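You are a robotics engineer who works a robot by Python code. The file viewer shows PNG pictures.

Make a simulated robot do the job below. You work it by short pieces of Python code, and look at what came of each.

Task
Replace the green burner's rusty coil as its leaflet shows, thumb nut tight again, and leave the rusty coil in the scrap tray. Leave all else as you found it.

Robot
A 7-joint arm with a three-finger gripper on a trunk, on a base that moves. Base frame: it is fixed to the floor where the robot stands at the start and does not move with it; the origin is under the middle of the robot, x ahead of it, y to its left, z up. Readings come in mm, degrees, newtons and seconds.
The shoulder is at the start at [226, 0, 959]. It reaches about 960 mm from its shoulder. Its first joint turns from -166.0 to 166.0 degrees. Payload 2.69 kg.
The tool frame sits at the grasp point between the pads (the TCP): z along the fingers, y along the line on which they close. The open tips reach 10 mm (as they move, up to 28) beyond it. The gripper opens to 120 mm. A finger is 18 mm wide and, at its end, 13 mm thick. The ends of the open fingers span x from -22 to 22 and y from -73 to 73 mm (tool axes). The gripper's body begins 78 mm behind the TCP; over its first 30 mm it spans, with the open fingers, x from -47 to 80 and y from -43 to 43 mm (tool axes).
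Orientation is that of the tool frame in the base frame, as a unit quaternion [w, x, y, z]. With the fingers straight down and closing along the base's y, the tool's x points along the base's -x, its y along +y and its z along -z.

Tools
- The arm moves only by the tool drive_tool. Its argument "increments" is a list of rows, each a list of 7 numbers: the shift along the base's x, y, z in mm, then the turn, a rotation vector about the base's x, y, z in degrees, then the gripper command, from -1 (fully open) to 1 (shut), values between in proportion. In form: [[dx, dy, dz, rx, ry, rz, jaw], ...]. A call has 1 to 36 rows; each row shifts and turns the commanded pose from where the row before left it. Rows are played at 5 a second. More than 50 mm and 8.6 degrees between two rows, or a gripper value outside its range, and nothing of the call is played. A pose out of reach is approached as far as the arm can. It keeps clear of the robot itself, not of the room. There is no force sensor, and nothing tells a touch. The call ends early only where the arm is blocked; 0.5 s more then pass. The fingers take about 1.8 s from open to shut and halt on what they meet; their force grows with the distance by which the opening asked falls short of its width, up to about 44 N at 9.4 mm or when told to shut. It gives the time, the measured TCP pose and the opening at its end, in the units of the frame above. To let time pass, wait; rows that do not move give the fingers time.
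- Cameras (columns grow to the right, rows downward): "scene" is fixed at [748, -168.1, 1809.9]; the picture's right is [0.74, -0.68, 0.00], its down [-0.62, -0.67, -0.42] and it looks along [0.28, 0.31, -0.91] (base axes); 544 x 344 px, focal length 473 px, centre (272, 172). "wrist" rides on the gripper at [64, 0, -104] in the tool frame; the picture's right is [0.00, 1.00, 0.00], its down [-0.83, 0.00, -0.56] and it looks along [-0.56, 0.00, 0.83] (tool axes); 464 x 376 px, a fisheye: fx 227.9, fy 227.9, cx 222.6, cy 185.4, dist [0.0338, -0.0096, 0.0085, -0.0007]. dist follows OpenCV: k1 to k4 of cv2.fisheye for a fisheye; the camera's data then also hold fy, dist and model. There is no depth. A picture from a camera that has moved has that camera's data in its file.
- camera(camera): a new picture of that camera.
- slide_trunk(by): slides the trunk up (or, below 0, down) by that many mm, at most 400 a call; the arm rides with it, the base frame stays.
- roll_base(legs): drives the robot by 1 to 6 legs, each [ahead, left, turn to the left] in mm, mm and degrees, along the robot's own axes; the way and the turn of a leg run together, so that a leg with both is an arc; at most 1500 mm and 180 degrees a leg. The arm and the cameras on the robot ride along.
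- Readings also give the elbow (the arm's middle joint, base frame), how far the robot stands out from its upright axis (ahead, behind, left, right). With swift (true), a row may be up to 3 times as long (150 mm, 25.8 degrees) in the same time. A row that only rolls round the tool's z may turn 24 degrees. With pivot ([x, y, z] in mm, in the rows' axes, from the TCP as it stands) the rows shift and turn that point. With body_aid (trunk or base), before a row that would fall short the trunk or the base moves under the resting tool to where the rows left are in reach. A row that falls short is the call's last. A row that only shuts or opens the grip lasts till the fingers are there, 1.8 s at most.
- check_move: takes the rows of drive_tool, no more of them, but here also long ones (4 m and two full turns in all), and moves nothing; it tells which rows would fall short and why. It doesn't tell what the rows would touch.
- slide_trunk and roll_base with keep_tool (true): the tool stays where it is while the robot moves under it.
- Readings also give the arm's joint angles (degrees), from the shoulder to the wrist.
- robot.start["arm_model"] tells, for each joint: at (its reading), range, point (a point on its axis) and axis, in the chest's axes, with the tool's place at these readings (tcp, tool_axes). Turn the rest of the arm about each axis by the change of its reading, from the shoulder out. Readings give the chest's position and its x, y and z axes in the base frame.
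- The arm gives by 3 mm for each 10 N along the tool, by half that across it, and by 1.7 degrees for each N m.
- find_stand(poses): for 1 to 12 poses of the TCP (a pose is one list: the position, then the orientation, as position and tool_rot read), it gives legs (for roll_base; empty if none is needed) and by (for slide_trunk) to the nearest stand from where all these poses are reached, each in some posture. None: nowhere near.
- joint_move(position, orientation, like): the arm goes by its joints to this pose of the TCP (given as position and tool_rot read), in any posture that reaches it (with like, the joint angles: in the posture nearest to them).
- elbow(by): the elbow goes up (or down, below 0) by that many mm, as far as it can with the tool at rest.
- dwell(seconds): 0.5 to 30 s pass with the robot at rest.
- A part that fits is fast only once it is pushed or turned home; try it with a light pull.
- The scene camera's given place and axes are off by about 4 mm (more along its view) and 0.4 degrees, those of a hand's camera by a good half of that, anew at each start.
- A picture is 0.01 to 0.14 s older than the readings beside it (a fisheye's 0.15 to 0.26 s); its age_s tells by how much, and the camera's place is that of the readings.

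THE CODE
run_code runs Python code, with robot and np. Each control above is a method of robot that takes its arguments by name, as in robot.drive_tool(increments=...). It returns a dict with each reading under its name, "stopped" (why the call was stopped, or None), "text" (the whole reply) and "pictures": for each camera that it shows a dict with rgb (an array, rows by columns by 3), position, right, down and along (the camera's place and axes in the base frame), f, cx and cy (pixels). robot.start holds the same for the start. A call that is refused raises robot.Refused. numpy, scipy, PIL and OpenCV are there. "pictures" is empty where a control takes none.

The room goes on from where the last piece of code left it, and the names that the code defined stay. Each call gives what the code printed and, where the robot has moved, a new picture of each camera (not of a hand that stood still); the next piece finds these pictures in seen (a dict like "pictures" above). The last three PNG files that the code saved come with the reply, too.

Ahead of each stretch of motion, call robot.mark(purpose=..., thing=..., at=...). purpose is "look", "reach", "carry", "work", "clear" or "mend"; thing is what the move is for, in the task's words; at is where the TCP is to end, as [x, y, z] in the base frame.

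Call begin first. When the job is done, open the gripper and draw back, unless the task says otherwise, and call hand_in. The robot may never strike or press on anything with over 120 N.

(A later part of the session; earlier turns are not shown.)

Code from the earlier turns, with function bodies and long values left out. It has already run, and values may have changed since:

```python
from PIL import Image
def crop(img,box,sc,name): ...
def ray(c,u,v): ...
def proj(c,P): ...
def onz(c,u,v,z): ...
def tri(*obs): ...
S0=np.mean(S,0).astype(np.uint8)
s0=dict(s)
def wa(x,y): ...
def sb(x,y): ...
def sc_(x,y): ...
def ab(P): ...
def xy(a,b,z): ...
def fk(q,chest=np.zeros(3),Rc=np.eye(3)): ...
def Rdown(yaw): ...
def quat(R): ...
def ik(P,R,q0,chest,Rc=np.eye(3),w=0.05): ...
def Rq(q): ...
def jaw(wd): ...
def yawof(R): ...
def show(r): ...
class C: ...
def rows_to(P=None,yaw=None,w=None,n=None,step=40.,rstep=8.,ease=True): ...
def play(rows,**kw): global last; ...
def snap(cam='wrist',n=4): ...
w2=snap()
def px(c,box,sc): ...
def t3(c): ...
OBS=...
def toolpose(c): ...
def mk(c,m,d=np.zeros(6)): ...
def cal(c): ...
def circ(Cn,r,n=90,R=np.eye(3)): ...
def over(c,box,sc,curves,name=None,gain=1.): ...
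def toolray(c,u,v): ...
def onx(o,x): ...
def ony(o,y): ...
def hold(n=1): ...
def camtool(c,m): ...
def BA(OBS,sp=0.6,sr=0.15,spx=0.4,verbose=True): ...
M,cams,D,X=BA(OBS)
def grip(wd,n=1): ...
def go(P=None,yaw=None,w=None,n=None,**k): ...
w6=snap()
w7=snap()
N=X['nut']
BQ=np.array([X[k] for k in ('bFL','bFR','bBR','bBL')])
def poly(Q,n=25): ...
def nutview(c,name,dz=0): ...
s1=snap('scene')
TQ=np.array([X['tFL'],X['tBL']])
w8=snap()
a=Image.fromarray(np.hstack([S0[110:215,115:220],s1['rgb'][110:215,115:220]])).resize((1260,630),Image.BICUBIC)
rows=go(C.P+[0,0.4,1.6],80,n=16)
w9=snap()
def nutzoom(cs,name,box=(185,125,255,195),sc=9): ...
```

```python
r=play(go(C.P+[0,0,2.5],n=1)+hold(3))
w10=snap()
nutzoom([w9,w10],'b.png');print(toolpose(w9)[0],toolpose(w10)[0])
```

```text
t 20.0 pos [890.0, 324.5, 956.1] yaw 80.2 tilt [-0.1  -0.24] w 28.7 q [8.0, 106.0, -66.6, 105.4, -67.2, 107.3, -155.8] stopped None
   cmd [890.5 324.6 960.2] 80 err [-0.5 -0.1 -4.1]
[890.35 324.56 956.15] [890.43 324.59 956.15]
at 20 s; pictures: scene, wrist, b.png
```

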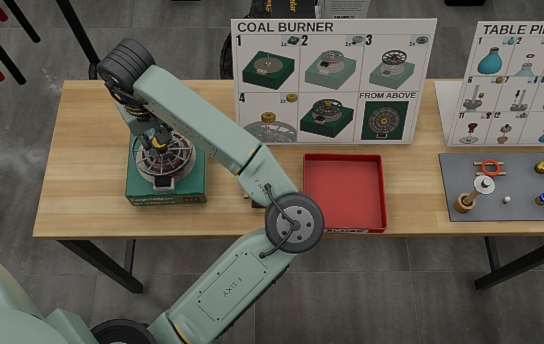

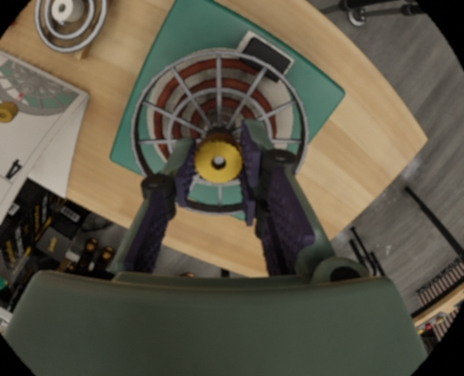

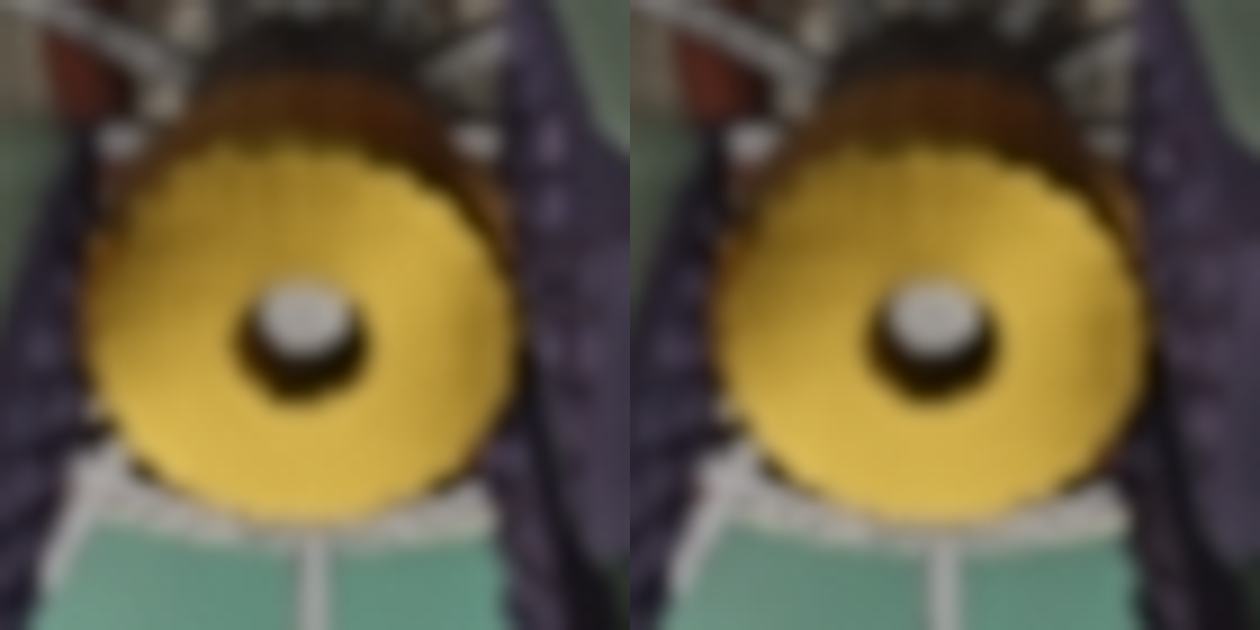

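```python
def regrip(z,yaw,wo=40):
    rows=go([C.P[0],C.P[1],z],n=1)+grip(wo)
    rows+=go(None,yaw,rstep=23.5)+hold(1)+grip(0)
    return rows
r=play(regrip(957.0,-245));zA=toolpose(snap(n=1))[0];print(zA)
r=play(go(C.P+[0,0,1.0],-80,n=8)+go(C.P+[0,0,2.8],80,n=8)+hold(3))
w11=snap();print(toolpose(w11)[0])
nutzoom([w10,w11],'b.png')
```

```text
t 24.8 pos [890.2, 323.7, 957.6] yaw 115.0 tilt [-0.19  0.12] w 28.7 q [11.8, 116.1, -73.0, 105.1, -60.1, 98.0, 164.7] stopped None
   cmd [890.5 324.6 957. ] -245 err [-0.3 -0.9  0.6]
[890.52 324.59 958.05]
t 28.7 pos [891.5, 324.5, 959.4] yaw 80.0 tilt [-0.09 -0.07] w 28.7 q [8.3, 107.4, -67.2, 105.0, -66.3, 106.4, -156.1] stopped None
   cmd [890.5 324.6 960.8] 80 err [ 1.  -0.1 -1.4]
[890.91 324.64 959.42]
at 29 s; pictures: scene, wrist, b.png
```

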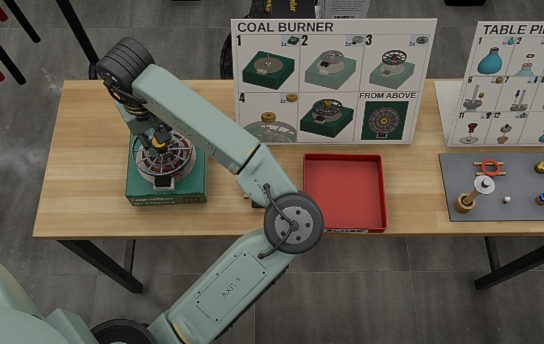

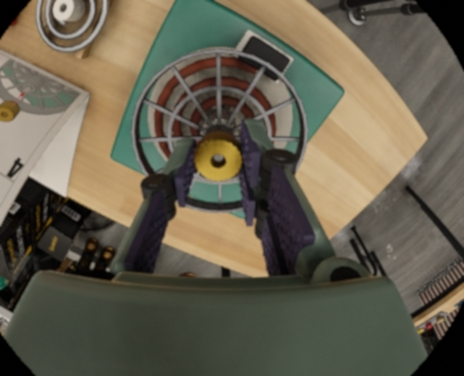

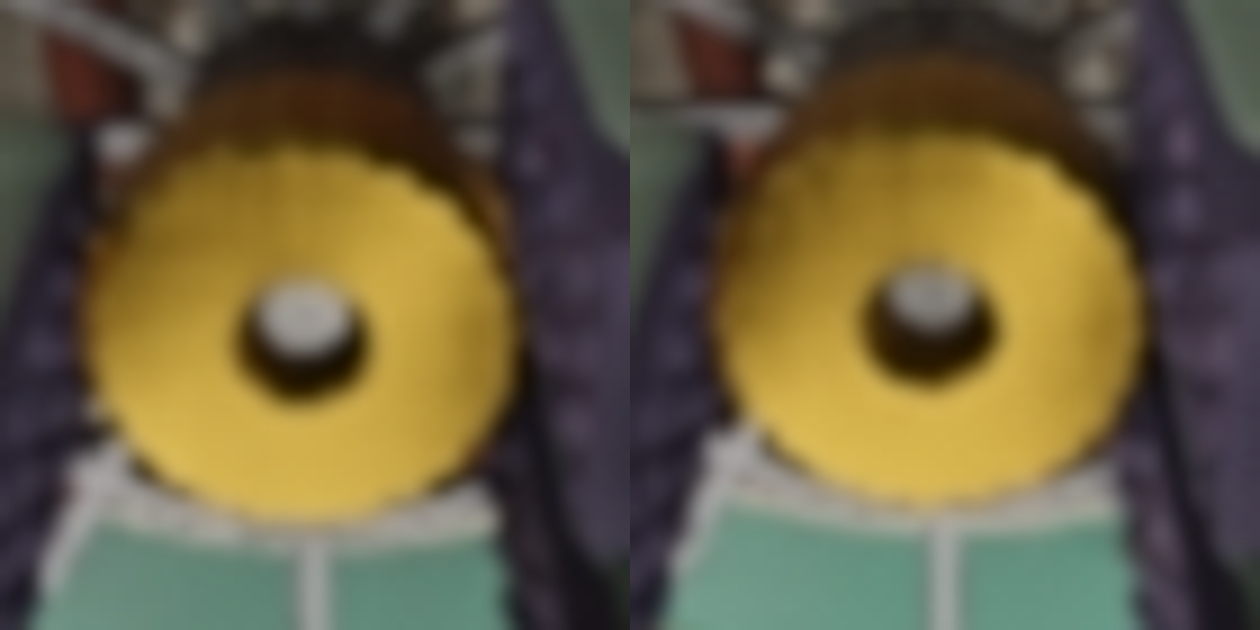

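```python
r=play(regrip(957.0,-245));zA=toolpose(snap(n=1))[0];print(zA)
r=play(go(C.P+[0,0,1.0],-80,n=8)+go(C.P+[0,0,3.0],80,n=8)+hold(3))
w12=snap();print(toolpose(w12)[0])
nutzoom([w11,w12],'b.png')
```

```text
t 33.7 pos [889.8, 323.6, 955.1] yaw 115.0 tilt [0.06 0.1 ] w 28.7 q [12.1, 116.7, -73.7, 105.5, -59.8, 97.1, 164.3] stopped None
   cmd [890.5 324.6 957. ] -245 err [-0.7 -1.  -1.9]
[889.8  324.43 955.9 ]
t 37.6 pos [890.2, 324.4, 957.1] yaw 80.2 tilt [-0.1  -0.24] w 28.7 q [7.9, 106.0, -66.5, 105.4, -67.3, 107.3, -155.6] stopped None
   cmd [890.5 324.6 961. ] 80 err [-0.3 -0.2 -3.9]
[890.44 324.32 957.07]
at 38 s; pictures: scene, wrist, b.png
```

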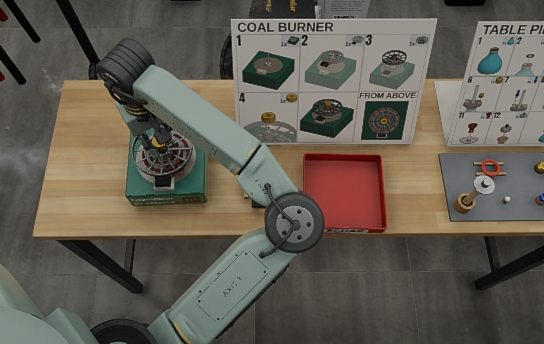

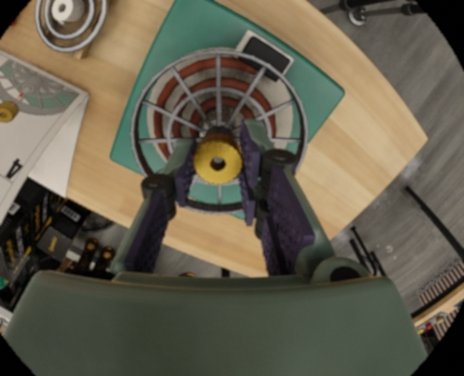

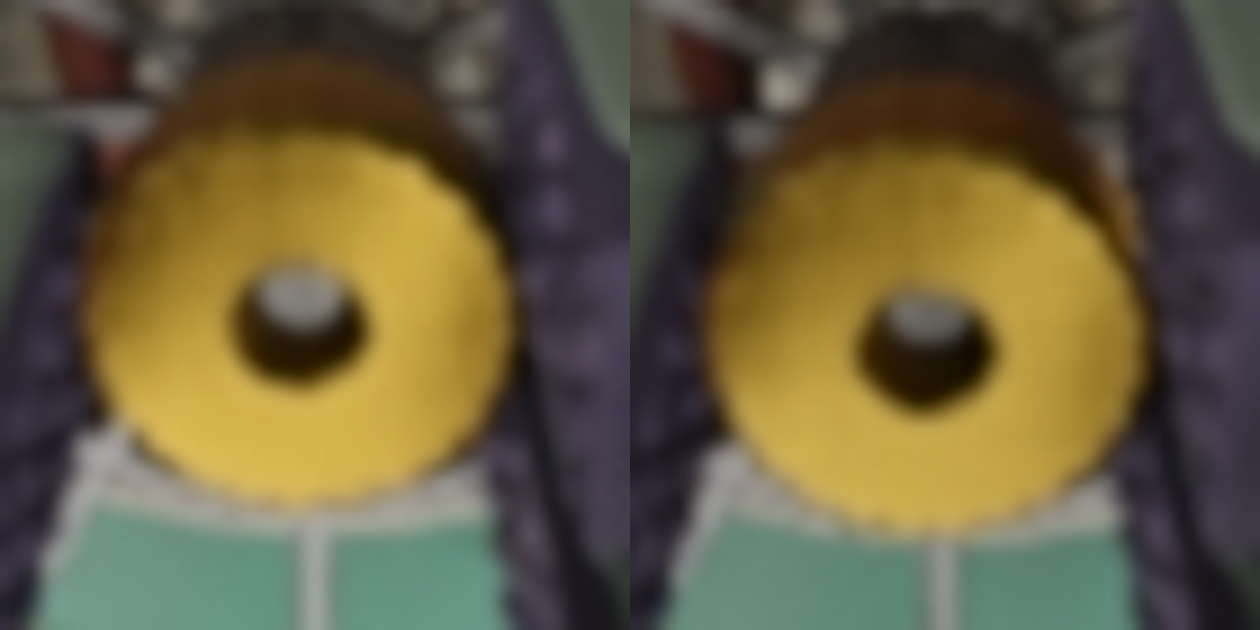

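```python
turned=975.
for i in range(3):
    zc=956.0+turned/360*1.25
    r=play(regrip(zc,-249));zA=toolpose(snap(n=1))[0]
    if r['stopped']:break
    r=play(go(C.P+[0,0,1.0],-79,n=8)+go(C.P+[0,0,3.2],91,n=8)+hold(2));turned+=340
    wl=snap();zB=toolpose(wl)[0];print('rise',zB[2]-zA[2],'turned',turned)
    if zB[2]-zA[2]>2.4 or r['stopped']:break
nutzoom([w12,wl],'b.png')
```

```text
t 42.4 pos [889.7, 324.4, 958.9] yaw 110.9 tilt [ 0. -0.] w 28.7 q [12.3, 117.3, -73.6, 105.2, -59.3, 97.0, 168.2] stopped None
   cmd [890.5  324.6  959.39] -249 err [-0.8  -0.2  -0.49]
t 46.1 pos [890.6, 323.7, 959.3] yaw 91.1 tilt [ 0.08 -0.24] w 28.7 q [7.6, 105.8, -65.9, 105.0, -67.4, 108.1, -166.5] stopped None
   cmd [890.5  324.6  963.59] 91 err [ 0.1  -0.9  -4.29]
rise 0.375640565882577 turned 1315.0
t 51.1 pos [890.9, 323.9, 959.3] yaw 110.9 tilt [ 0.09 -0.06] w 28.7 q [12.5, 118.3, -74.2, 105.1, -58.6, 96.2, 167.6] stopped None
   cmd [890.5  324.6  960.57] -249 err [ 0.4  -0.7  -1.27]
t 54.9 pos [890.4, 324.0, 963.5] yaw 91.3 tilt [-0.24 -0.08] w 28.7 q [7.9, 106.7, -66.3, 104.6, -66.6, 107.5, -167.1] stopped None
   cmd [890.5  324.6  964.77] 91 err [-0.1  -0.6  -1.27]
rise 3.948401567341193 turned 1655.0
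at 55 s; pictures: scene, wrist, b.png
```

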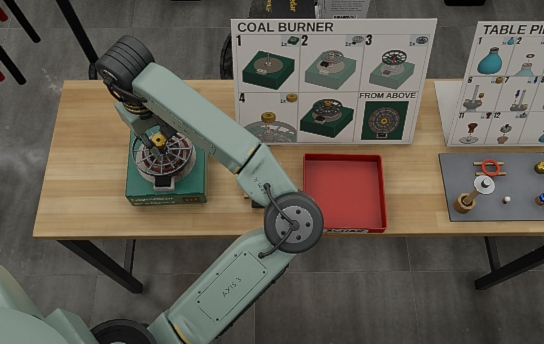

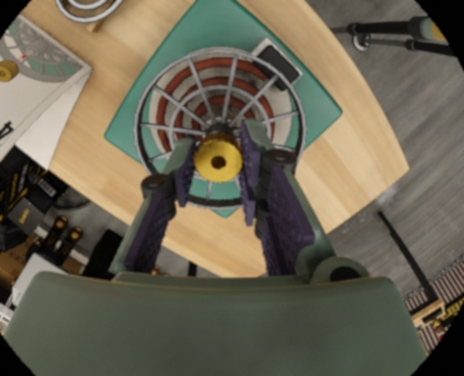

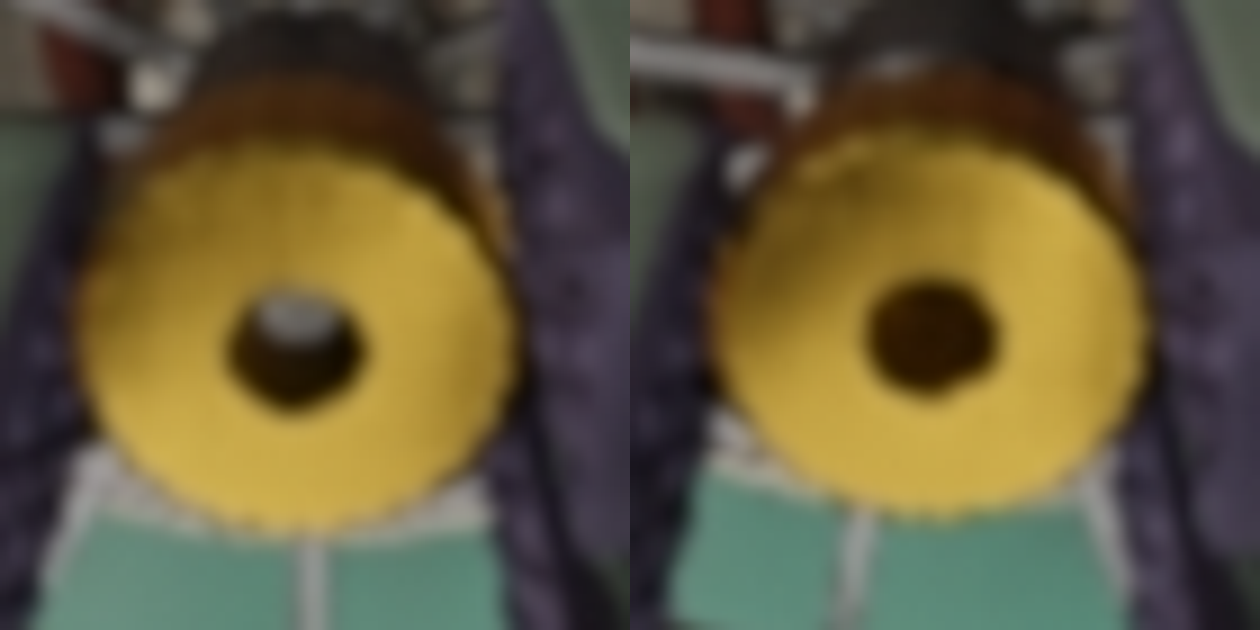

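```python
def path(pts,yaw=None,w=None,step=42.,rstep=8.,rad=25.,slow=True):
    # polyline with rounded corners, eased at both ends
    P=[C.P.copy()]+[np.array(p,float) for p in pts];dense=[P[0]]
    for i in range(1,len(P)-1):
        a,b,c=P[i-1],P[i],P[i+1];ra=min(rad,np.linalg.norm(a-b)/2);rc=min(rad,np.linalg.norm(c-b)/2)
        p0=b+(a-b)/np.linalg.norm(a-b)*ra;p2=b+(c-b)/np.linalg.norm(c-b)*rc
        for t in np.linspace(0,1,12): dense.append((1-t)**2*p0+2*t*(1-t)*b+t*t*p2)
    dense.append(P[-1]);dense=np.array(dense);s=np.r_[0,np.cumsum(np.linalg.norm(np.diff(dense,axis=0),axis=1))]
    yaw=C.yaw if yaw is None else yaw;y0=C.yaw
    n=max(2,int(np.ceil(1.35*max(s[-1]/step,abs(yaw-y0)/rstep))))
    t=np.linspace(0,1,n+1)[1:];u=0.35*t+0.65*(3*t**2-2*t**3)
    rows=[]
    if w is not None:C.w=w
    for x in u: rows+=rows_to([np.interp(x*s[-1],s,dense[:,k]) for k in range(3)],y0+(yaw-y0)*x,n=1)
    return rows
NP=xy(262,738,0)
robot.mark(purpose='carry',thing='thumb nut',at=[float(NP[0]),float(NP[1]),825])
r=play(go(C.P+[0,0,28],n=2)+hold(2));w13=snap()
rows=path([NP+[0,0,985],NP+[0,0,835]],yaw=80,rad=60)
r=play(rows+hold(2));w14=snap()
crop(w13['rgb'],(130,30,310,210),6,'a.png')
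crop(w14['rgb'],(0,0,464,290),3,'b.png')
```

```text
t 55.8 pos [890.3, 325.4, 991.5] yaw 91.1 tilt [-0.16 -0.  ] w 28.7 q [7.1, 108.9, -64.3, 101.5, -64.7, 109.7, -167.7] stopped None
   cmd [890.5  324.6  992.77] 91 err [-0.2   0.8  -1.27]
t 58.5 pos [693.4, 365.6, 833.9] yaw 80.0 tilt [-0.07  0.09] w 28.7 q [-9.5, 107.3, -80.1, 125.7, -70.3, 87.6, -123.6] stopped None
   cmd [692.51 365.69 835.  ] 80.0 err [ 0.89 -0.09 -1.1 ]
at 59 s; pictures: scene, wrist, a.png, b.png
```

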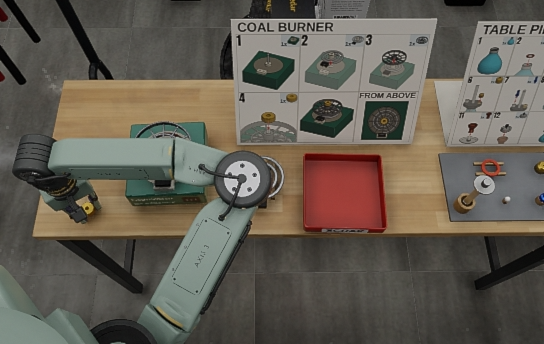

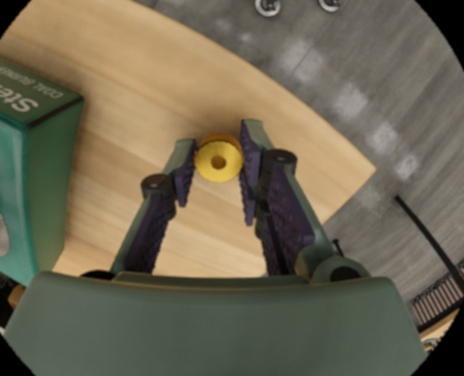

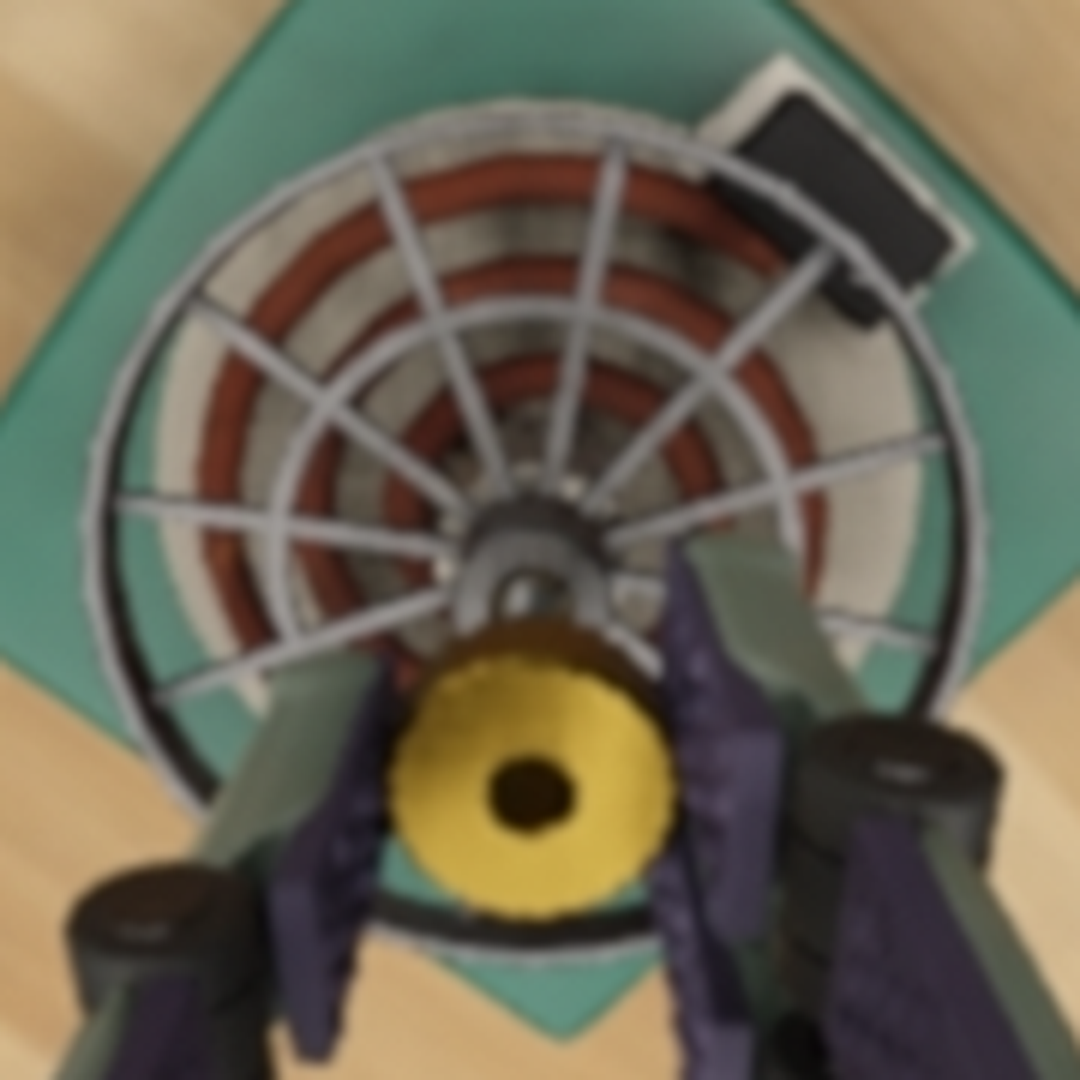

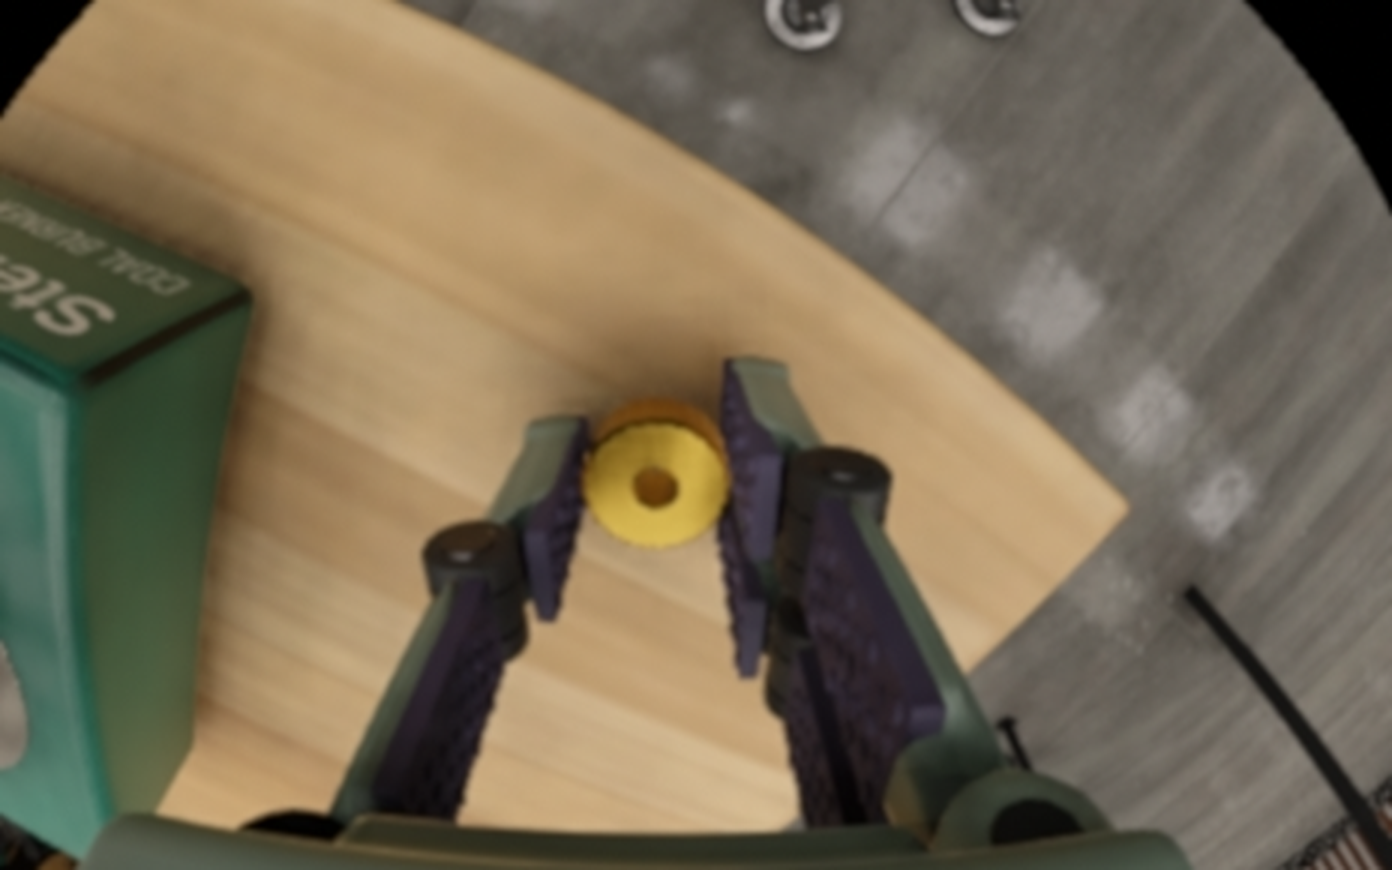

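```python
print(tri((mk(w14,M),1130/3-.5,510/3-.5),*[(cal(c),u,v) for c,u,v in OBS['tFL'] if c is not s0 and c is not w2]))
r=play(go(C.P+[0,0,-11],n=3)+hold(2));print(toolpose(snap(n=1))[0])
```

```text
(array([565.7 , 401.73, 795.7 ]), [1.9, 0.8, 1.5, 0.5, 0.8])
t 59.6 pos [693.7, 364.9, 829.0] yaw 80.0 tilt [0.18 0.15] w 28.7 q [-9.6, 107.0, -80.9, 126.0, -71.1, 87.2, -123.4] stopped None
   cmd [692.51 365.69 824.  ] 80.0 err [ 1.19 -0.79  5.  ]
[693.37 365.5  829.28]
at 60 s; pictures: scene, wrist
```

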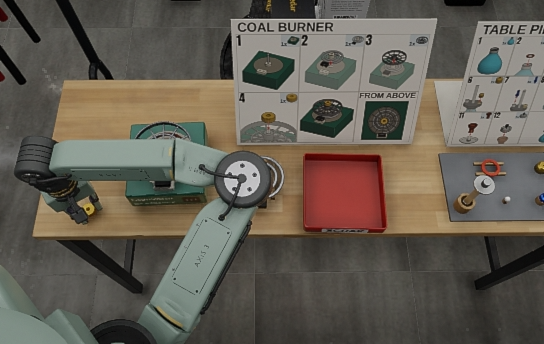

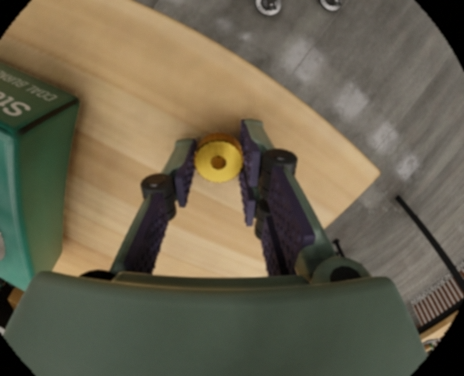

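```python
w15=snap()
ct=camtool(w15,M)
cv=[circ([0,0,17.5],15),circ([0,0,29.5],15),np.array([[9,-14.4,28],[22,14.4,28],[4,14.4,28],[-9,-14.4,28]])]
over(ct,(165,110,275,200),12,cv,'a.png',1.3)
```

```text
at 60 s; pictures: a.png
```

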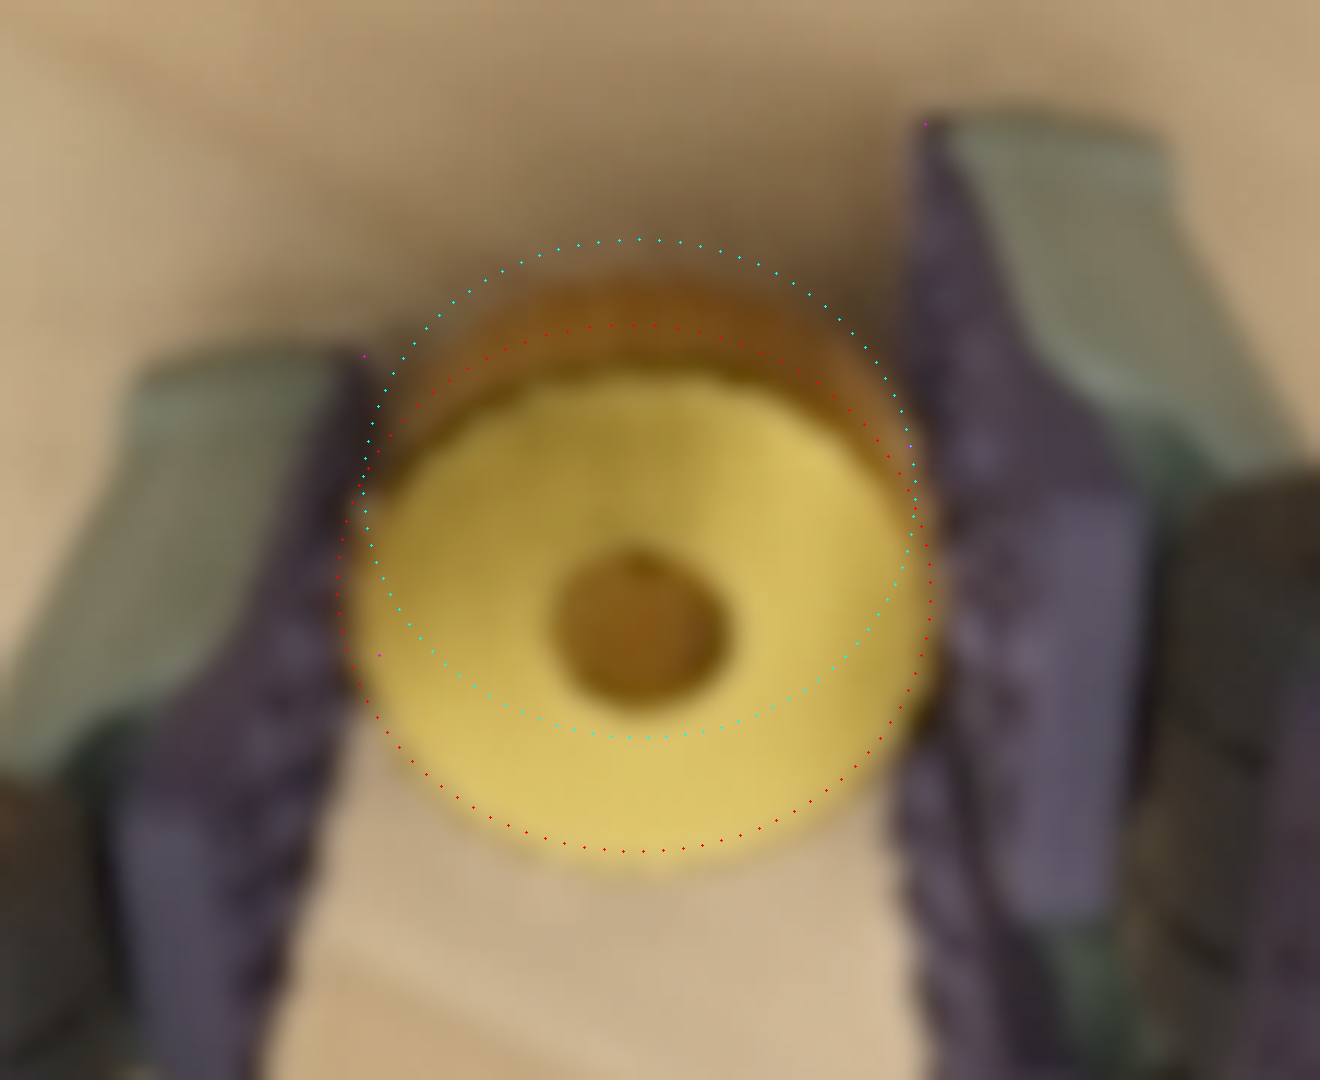

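```python
NUTP=toolpose(w15)[0].copy();NUTyaw=C.yaw
robot.mark(purpose='clear',thing='thumb nut',at=[float(NP[0]),float(NP[1]),870])
r=play(go(C.P+[0,0,5.5],n=1)+hold(1)+grip(44)+hold(1));w16=snap()
POST=np.array([890.4,324.6,0])
robot.mark(purpose='reach',thing='guard',at=[890.4,324.6,941])
r=play(path([NP+[0,0,990],POST+[0,0,1000],POST+[0,0,975]],yaw=51,rad=60)+hold(3));w17=snap()
crop(w16['rgb'],(165,110,275,200),8,'a.png')
crop(w17['rgb'],(130,0,320,220),5,'b.png')
```

```text
t 60.9 pos [693.8, 365.0, 829.0] yaw 80.2 tilt [0. 0.] w 43.5 q [-9.6, 107.0, -80.8, 125.9, -70.9, 87.3, -123.5] stopped None
   cmd [692.51 365.69 829.5 ] 80.0 err [ 1.29 -0.69 -0.5 ]
t 64.0 pos [889.4, 323.1, 974.5] yaw 51.2 tilt [-0.26  0.  ] w 43.5 q [8.8, 109.7, -66.7, 103.5, -64.2, 106.4, -128.2] stopped None
   cmd [890.4 324.6 975. ] 51.0 err [-1.  -1.5 -0.5]
at 64 s; pictures: scene, wrist, a.png, b.png
```

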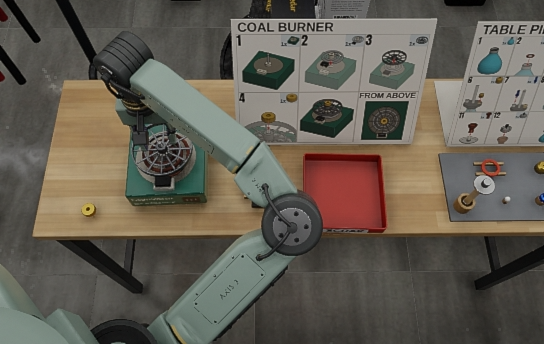

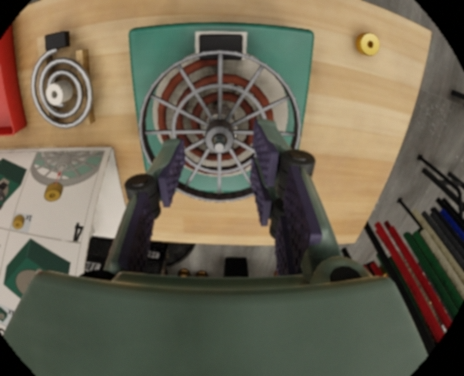

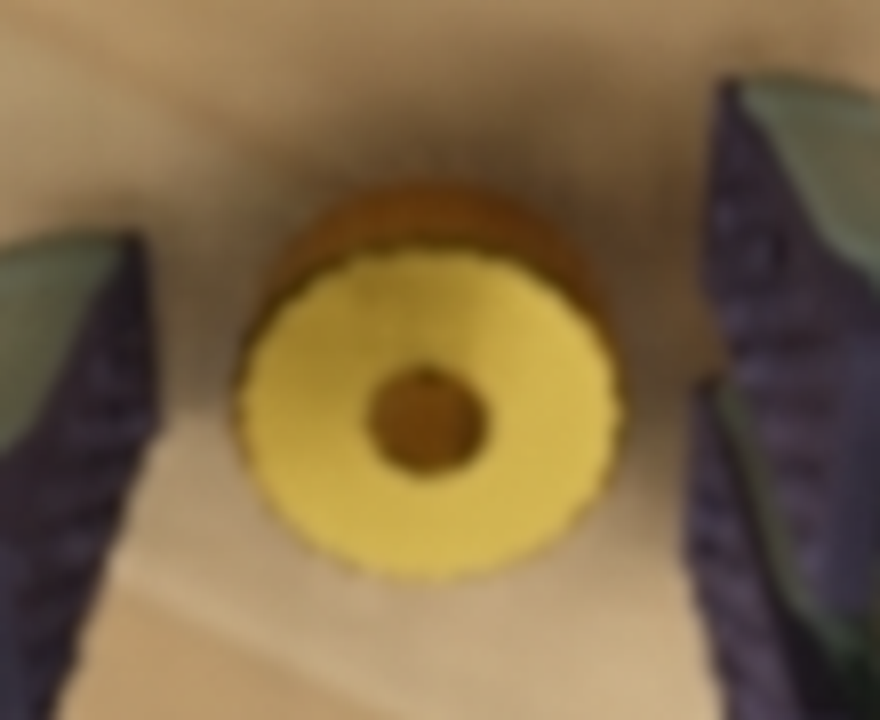

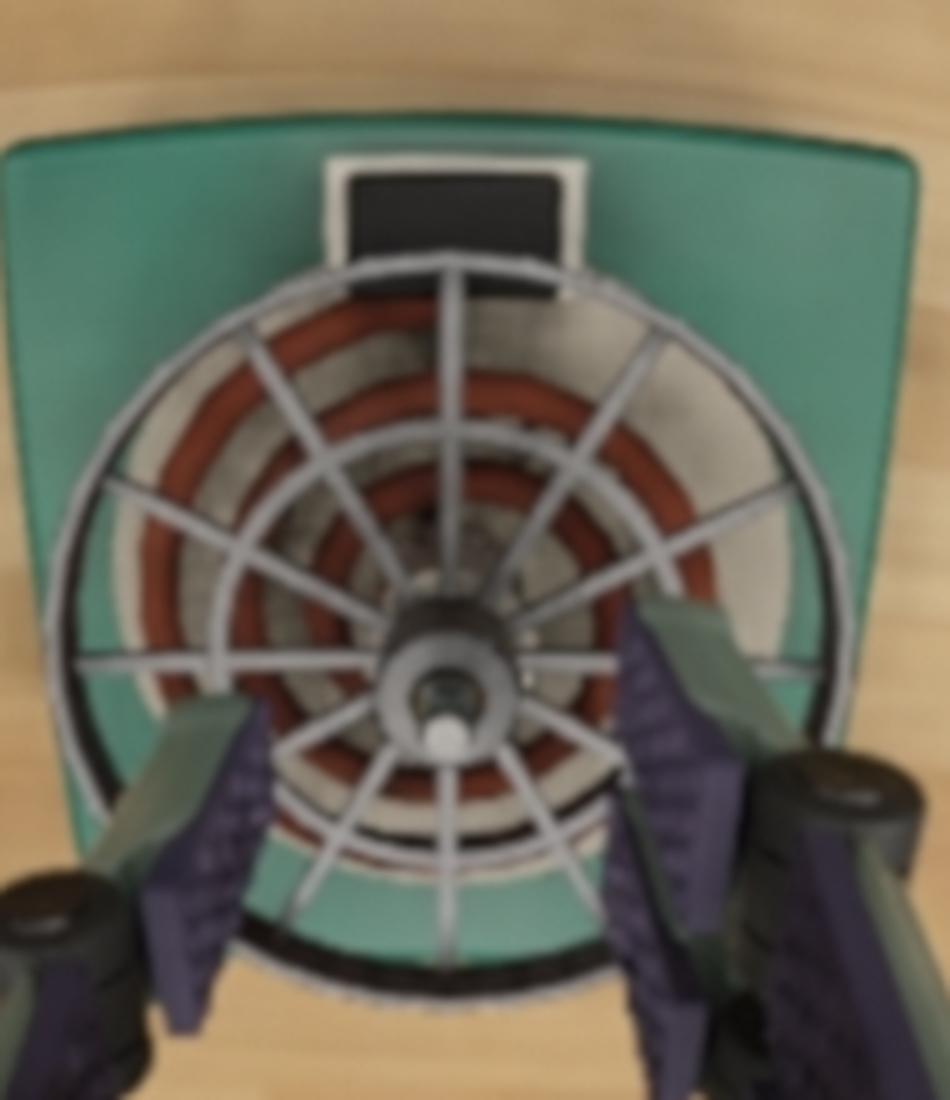

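```python
r=play(go([890.6,324.9,942],n=3)+hold(2));w18=snap()
r=play(grip(0)+hold(2));w19=snap();GP=toolpose(w19)[0].copy();GPc=C.P.copy();print(GP)
robot.mark(purpose='carry',thing='guard',at=[float(x) for x in xy(245,880,836)])
r=play(go(C.P+[0,0,8],n=2)+hold(2));w20=snap()
def two(cs,name,box,sc):
    Image.fromarray(np.hstack([np.array(Image.fromarray(c['rgb']).crop(box).resize((int((box[2]-box[0])*sc),int((box[3]-box[1])*sc)),Image.BICUBIC)) for c in cs])).save(name)
two([w18,w19,w20],'a.png',(170,90,270,200),5)
two([w19,w20],'b.png',(110,10,330,240),3.2)
```

```text
t 65.1 pos [891.4, 324.8, 941.2] yaw 51.1 tilt [-0.31  0.11] w 43.5 q [9.3, 107.1, -69.2, 106.6, -66.8, 103.9, -127.5] stopped None
   cmd [890.6 324.9 942. ] 51.0 err [ 0.8 -0.1 -0.8]
t 66.7 pos [891.1, 325.2, 941.3] yaw 51.1 tilt [-0.31  0.11] w 21.1 q [9.3, 107.2, -69.2, 106.6, -66.8, 103.8, -127.4] stopped None
   cmd [890.6 324.9 942. ] 51.0 err [ 0.5  0.3 -0.7]
[891.21 325.61 941.72]
t 67.8 pos [890.0, 323.8, 949.1] yaw 51.1 tilt [-0.15  0.05] w 21.1 q [9.1, 107.7, -68.5, 106.0, -66.1, 104.5, -127.5] stopped None
   cmd [890.6 324.9 950. ] 51.0 err [-0.6 -1.1 -0.9]
at 68 s; pictures: scene, wrist, a.png, b.png
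```

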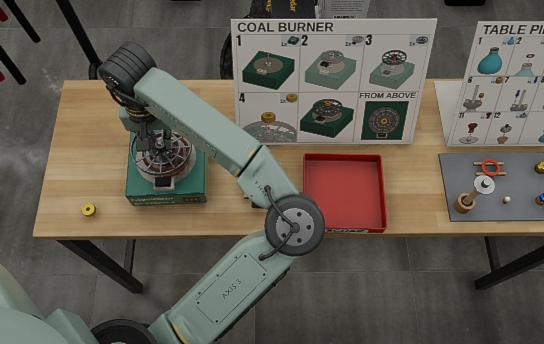

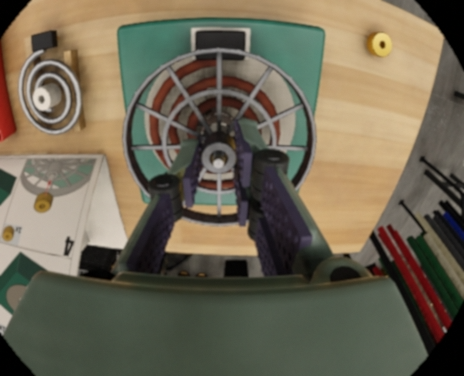

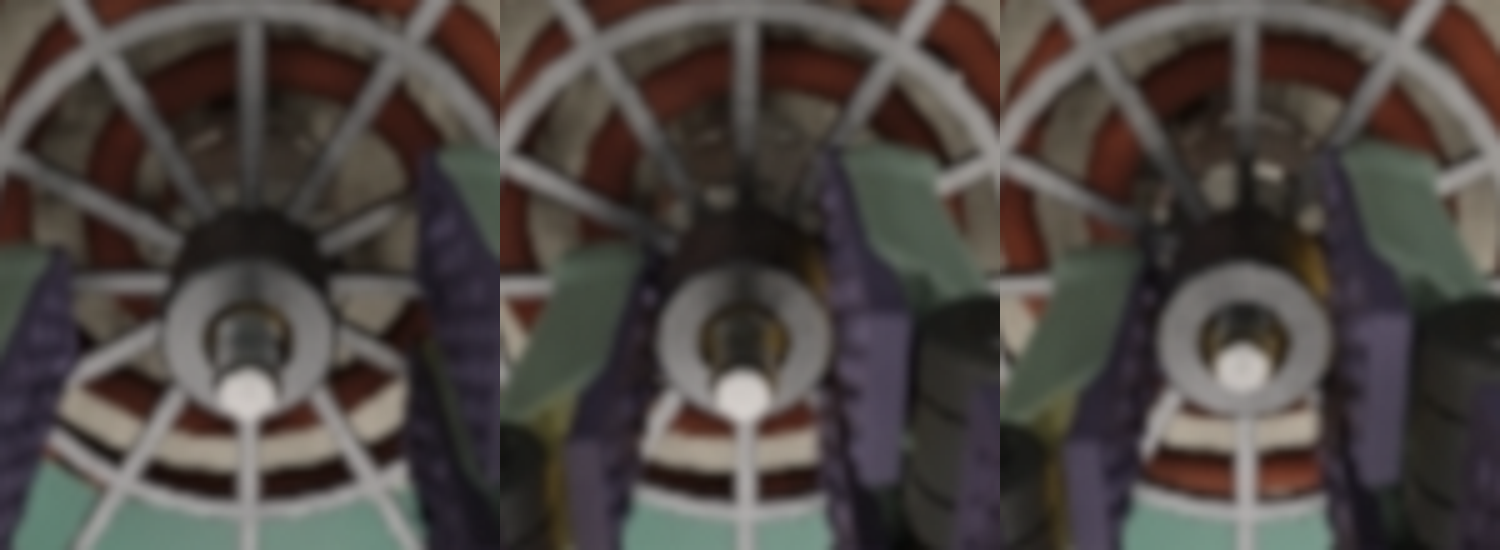

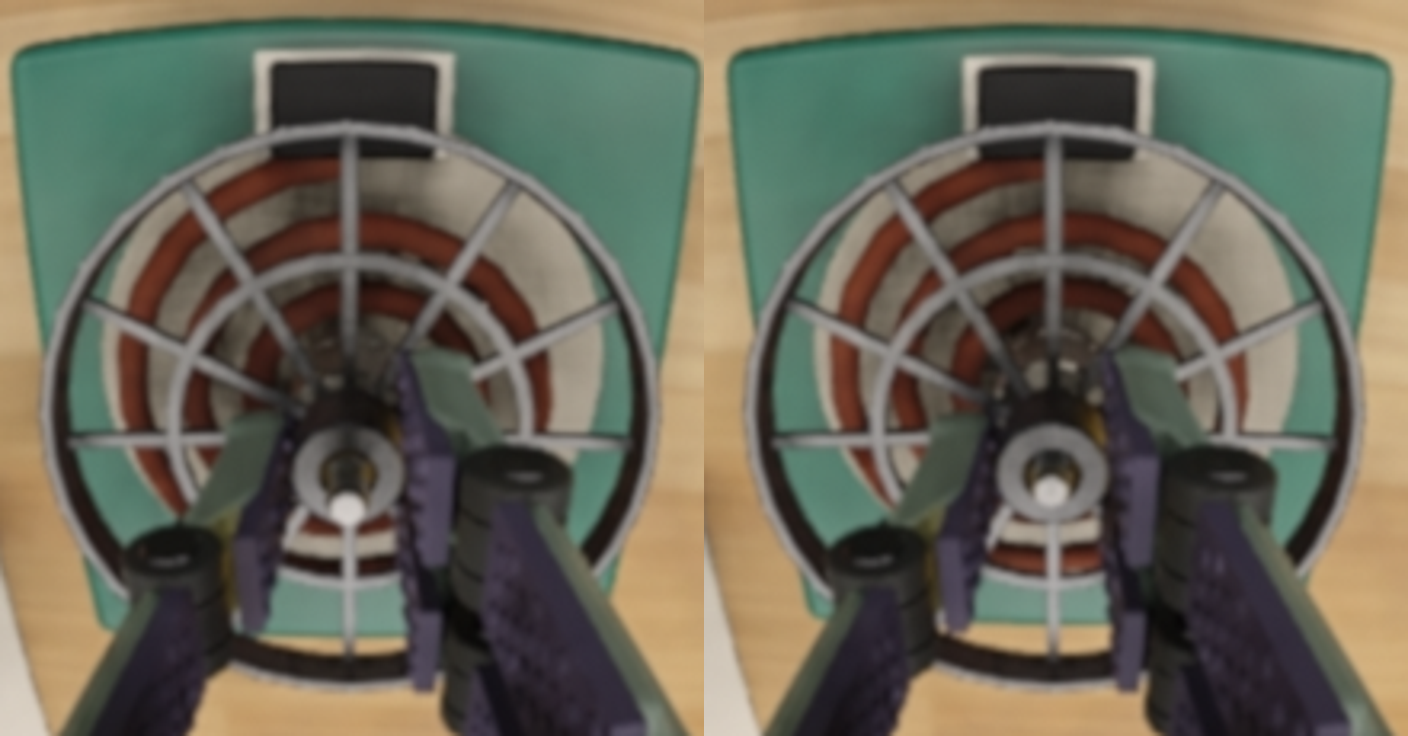

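```python
GT=xy(245,868,0)
r=play(go(C.P+[0,0,40],n=3)+hold(2));w21=snap()
r=play(path([C.P+[0,0,8],GT+[0,0,998],GT+[0,0,852]],rad=45)+hold(2));w22=snap()
two([w21,w22],'b.png',(110,10,330,240),3.2)
```

```text
t 68.9 pos [891.0, 324.7, 990.1] yaw 51.1 tilt [-0.15  0.05] w 21.1 q [8.0, 110.6, -65.7, 101.5, -63.5, 107.8, -128.7] stopped None
   cmd [890.6 324.9 990. ] 51.0 err [ 0.4 -0.2  0.1]
t 71.6 pos [767.0, 471.0, 850.1] yaw 51.1 tilt [-0.15  0.05] w 21.1 q [-18.2, 106.9, -85.1, 100.2, -72.4, 91.5, -111.6] stopped None
   cmd [768.02 472.87 852.  ] 51.0 err [-1.02 -1.87 -1.9 ]
at 72 s; pictures: scene, wrist, b.png
```

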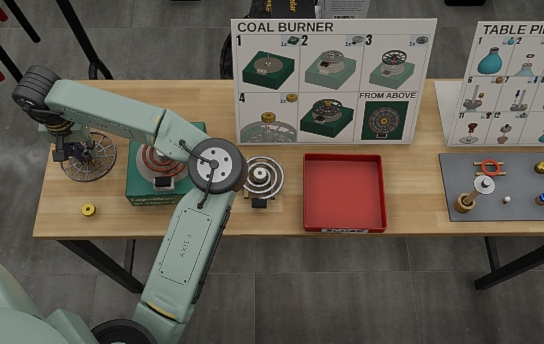

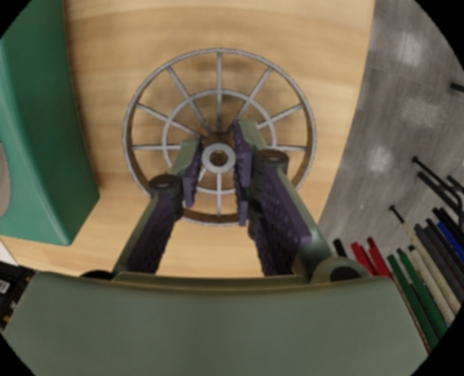

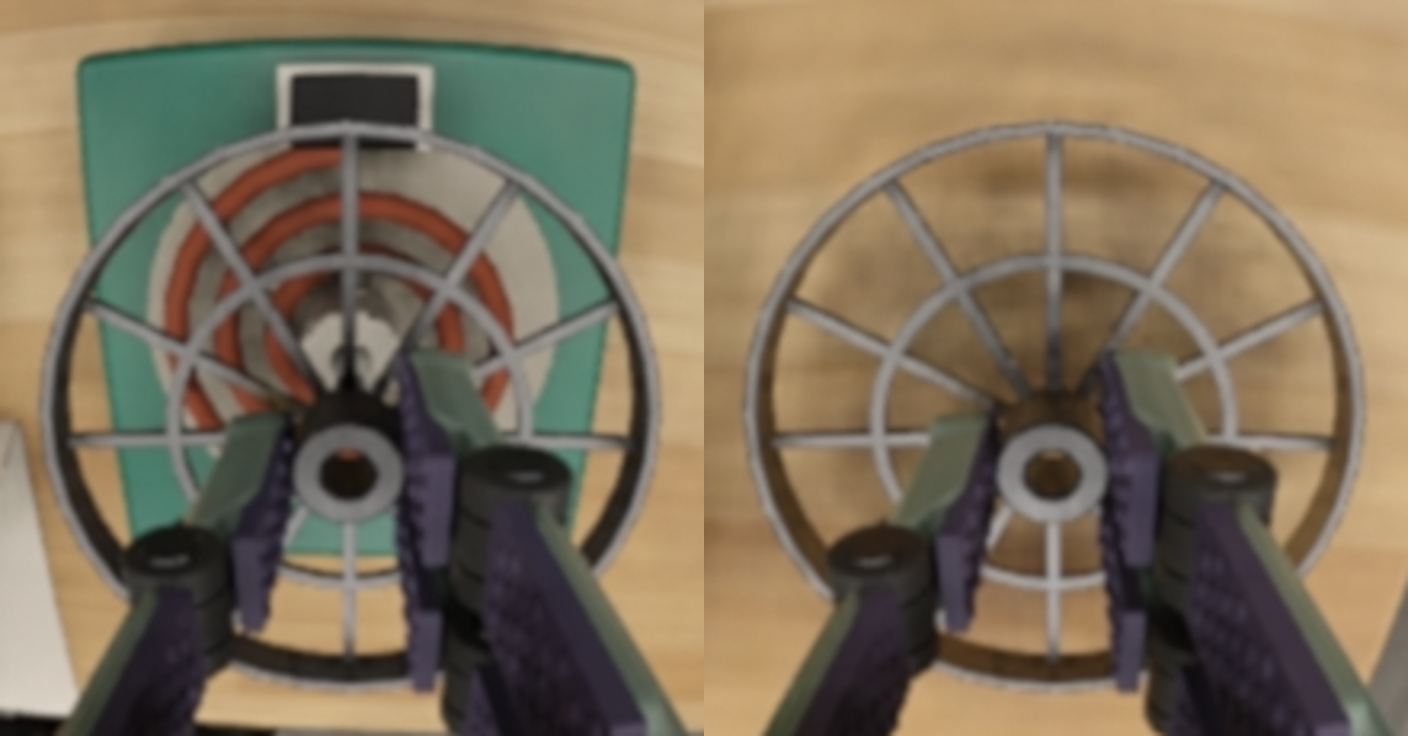

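```python
r=play(go(C.P+[0,0,-16],n=4)+hold(2));print(toolpose(snap(n=1))[0])
```

```text
t 72.9 pos [767.7, 472.6, 835.3] yaw 51.0 tilt [-0.1  -0.05] w 21.1 q [-18.1, 105.8, -86.4, 100.9, -73.7, 90.3, -111.3] stopped None
   cmd [768.02 472.87 836.  ] 51.0 err [-0.32 -0.27 -0.7 ]
[767.39 473.34 836.03]
at 73 s; pictures: scene, wrist
```

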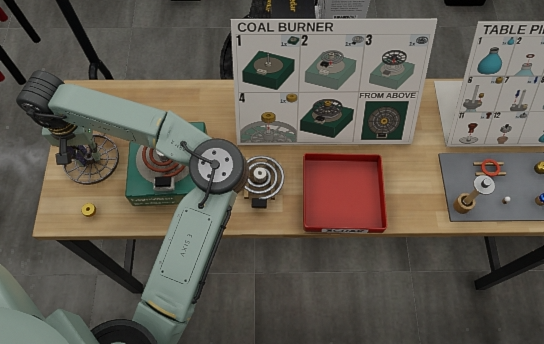

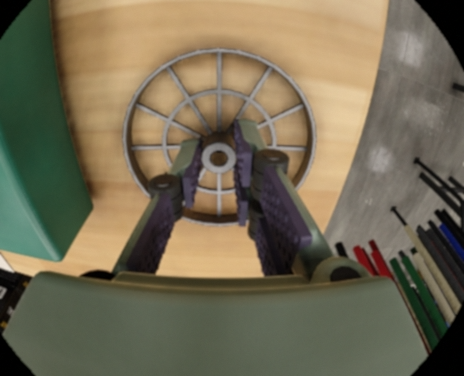

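```python
r=play(go(C.P+[0,0,-2.5],n=1)+hold(2));w23=snap();print(toolpose(w23)[0])
```

```text
t 73.6 pos [767.6, 472.6, 835.3] yaw 51.2 tilt [-0.2   0.16] w 21.1 q [-18.2, 105.8, -86.4, 100.8, -73.8, 90.3, -111.3] stopped None
   cmd [768.02 472.87 833.5 ] 51.0 err [-0.42 -0.27  1.8 ]
[767.36 473.33 836.  ]
at 74 s; pictures: scene, wrist
```

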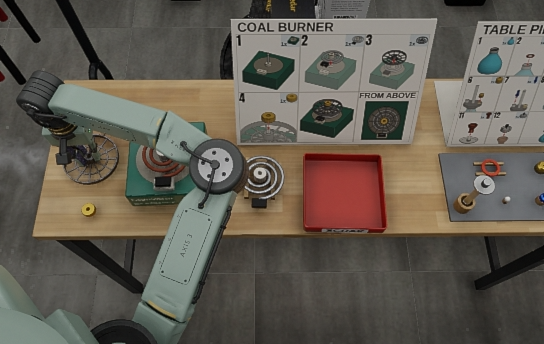

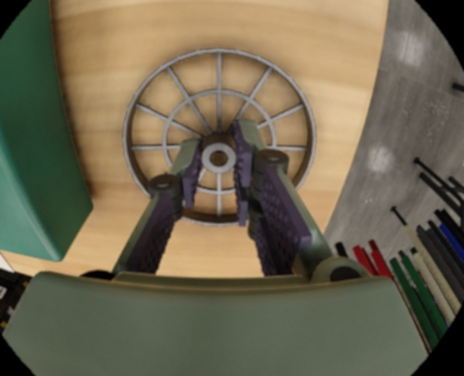

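```python
GTP=toolpose(w23)[0].copy()
robot.mark(purpose='clear',thing='guard',at=[float(GT[0]),float(GT[1]),880])
r=play(go(C.P+[0,0,3],n=1)+grip(46)+hold(1));w24=snap();GTc=C.P.copy()
robot.mark(purpose='reach',thing='rusty coil',at=[890.6,324.9,917])
POST=np.array([890.6,324.9,0])
r=play(path([GT+[0,0,990],POST+[0,0,990],POST+[0,0,960]],rad=50)+hold(3));w25=snap()
crop(w25['rgb'],(130,0,320,220),5,'b.png')
two([w23,w24],'a.png',(110,10,330,240),3.2)
```

```text
t 74.7 pos [767.7, 472.6, 835.3] yaw 51.2 tilt [-0.2   0.16] w 46.2 q [-18.1, 105.8, -86.4, 100.9, -73.7, 90.3, -111.3] stopped None
   cmd [768.02 472.87 836.5 ] 51.0 err [-0.32 -0.27 -1.2 ]
t 77.8 pos [891.7, 324.6, 960.1] yaw 51.2 tilt [-0.2   0.16] w 46.2 q [9.2, 108.6, -68.0, 105.0, -65.4, 105.0, -128.1] stopped None
   cmd [890.6 324.9 960. ] 51.0 err [ 1.1 -0.3  0.1]
at 78 s; pictures: scene, wrist, b.png, a.png
```

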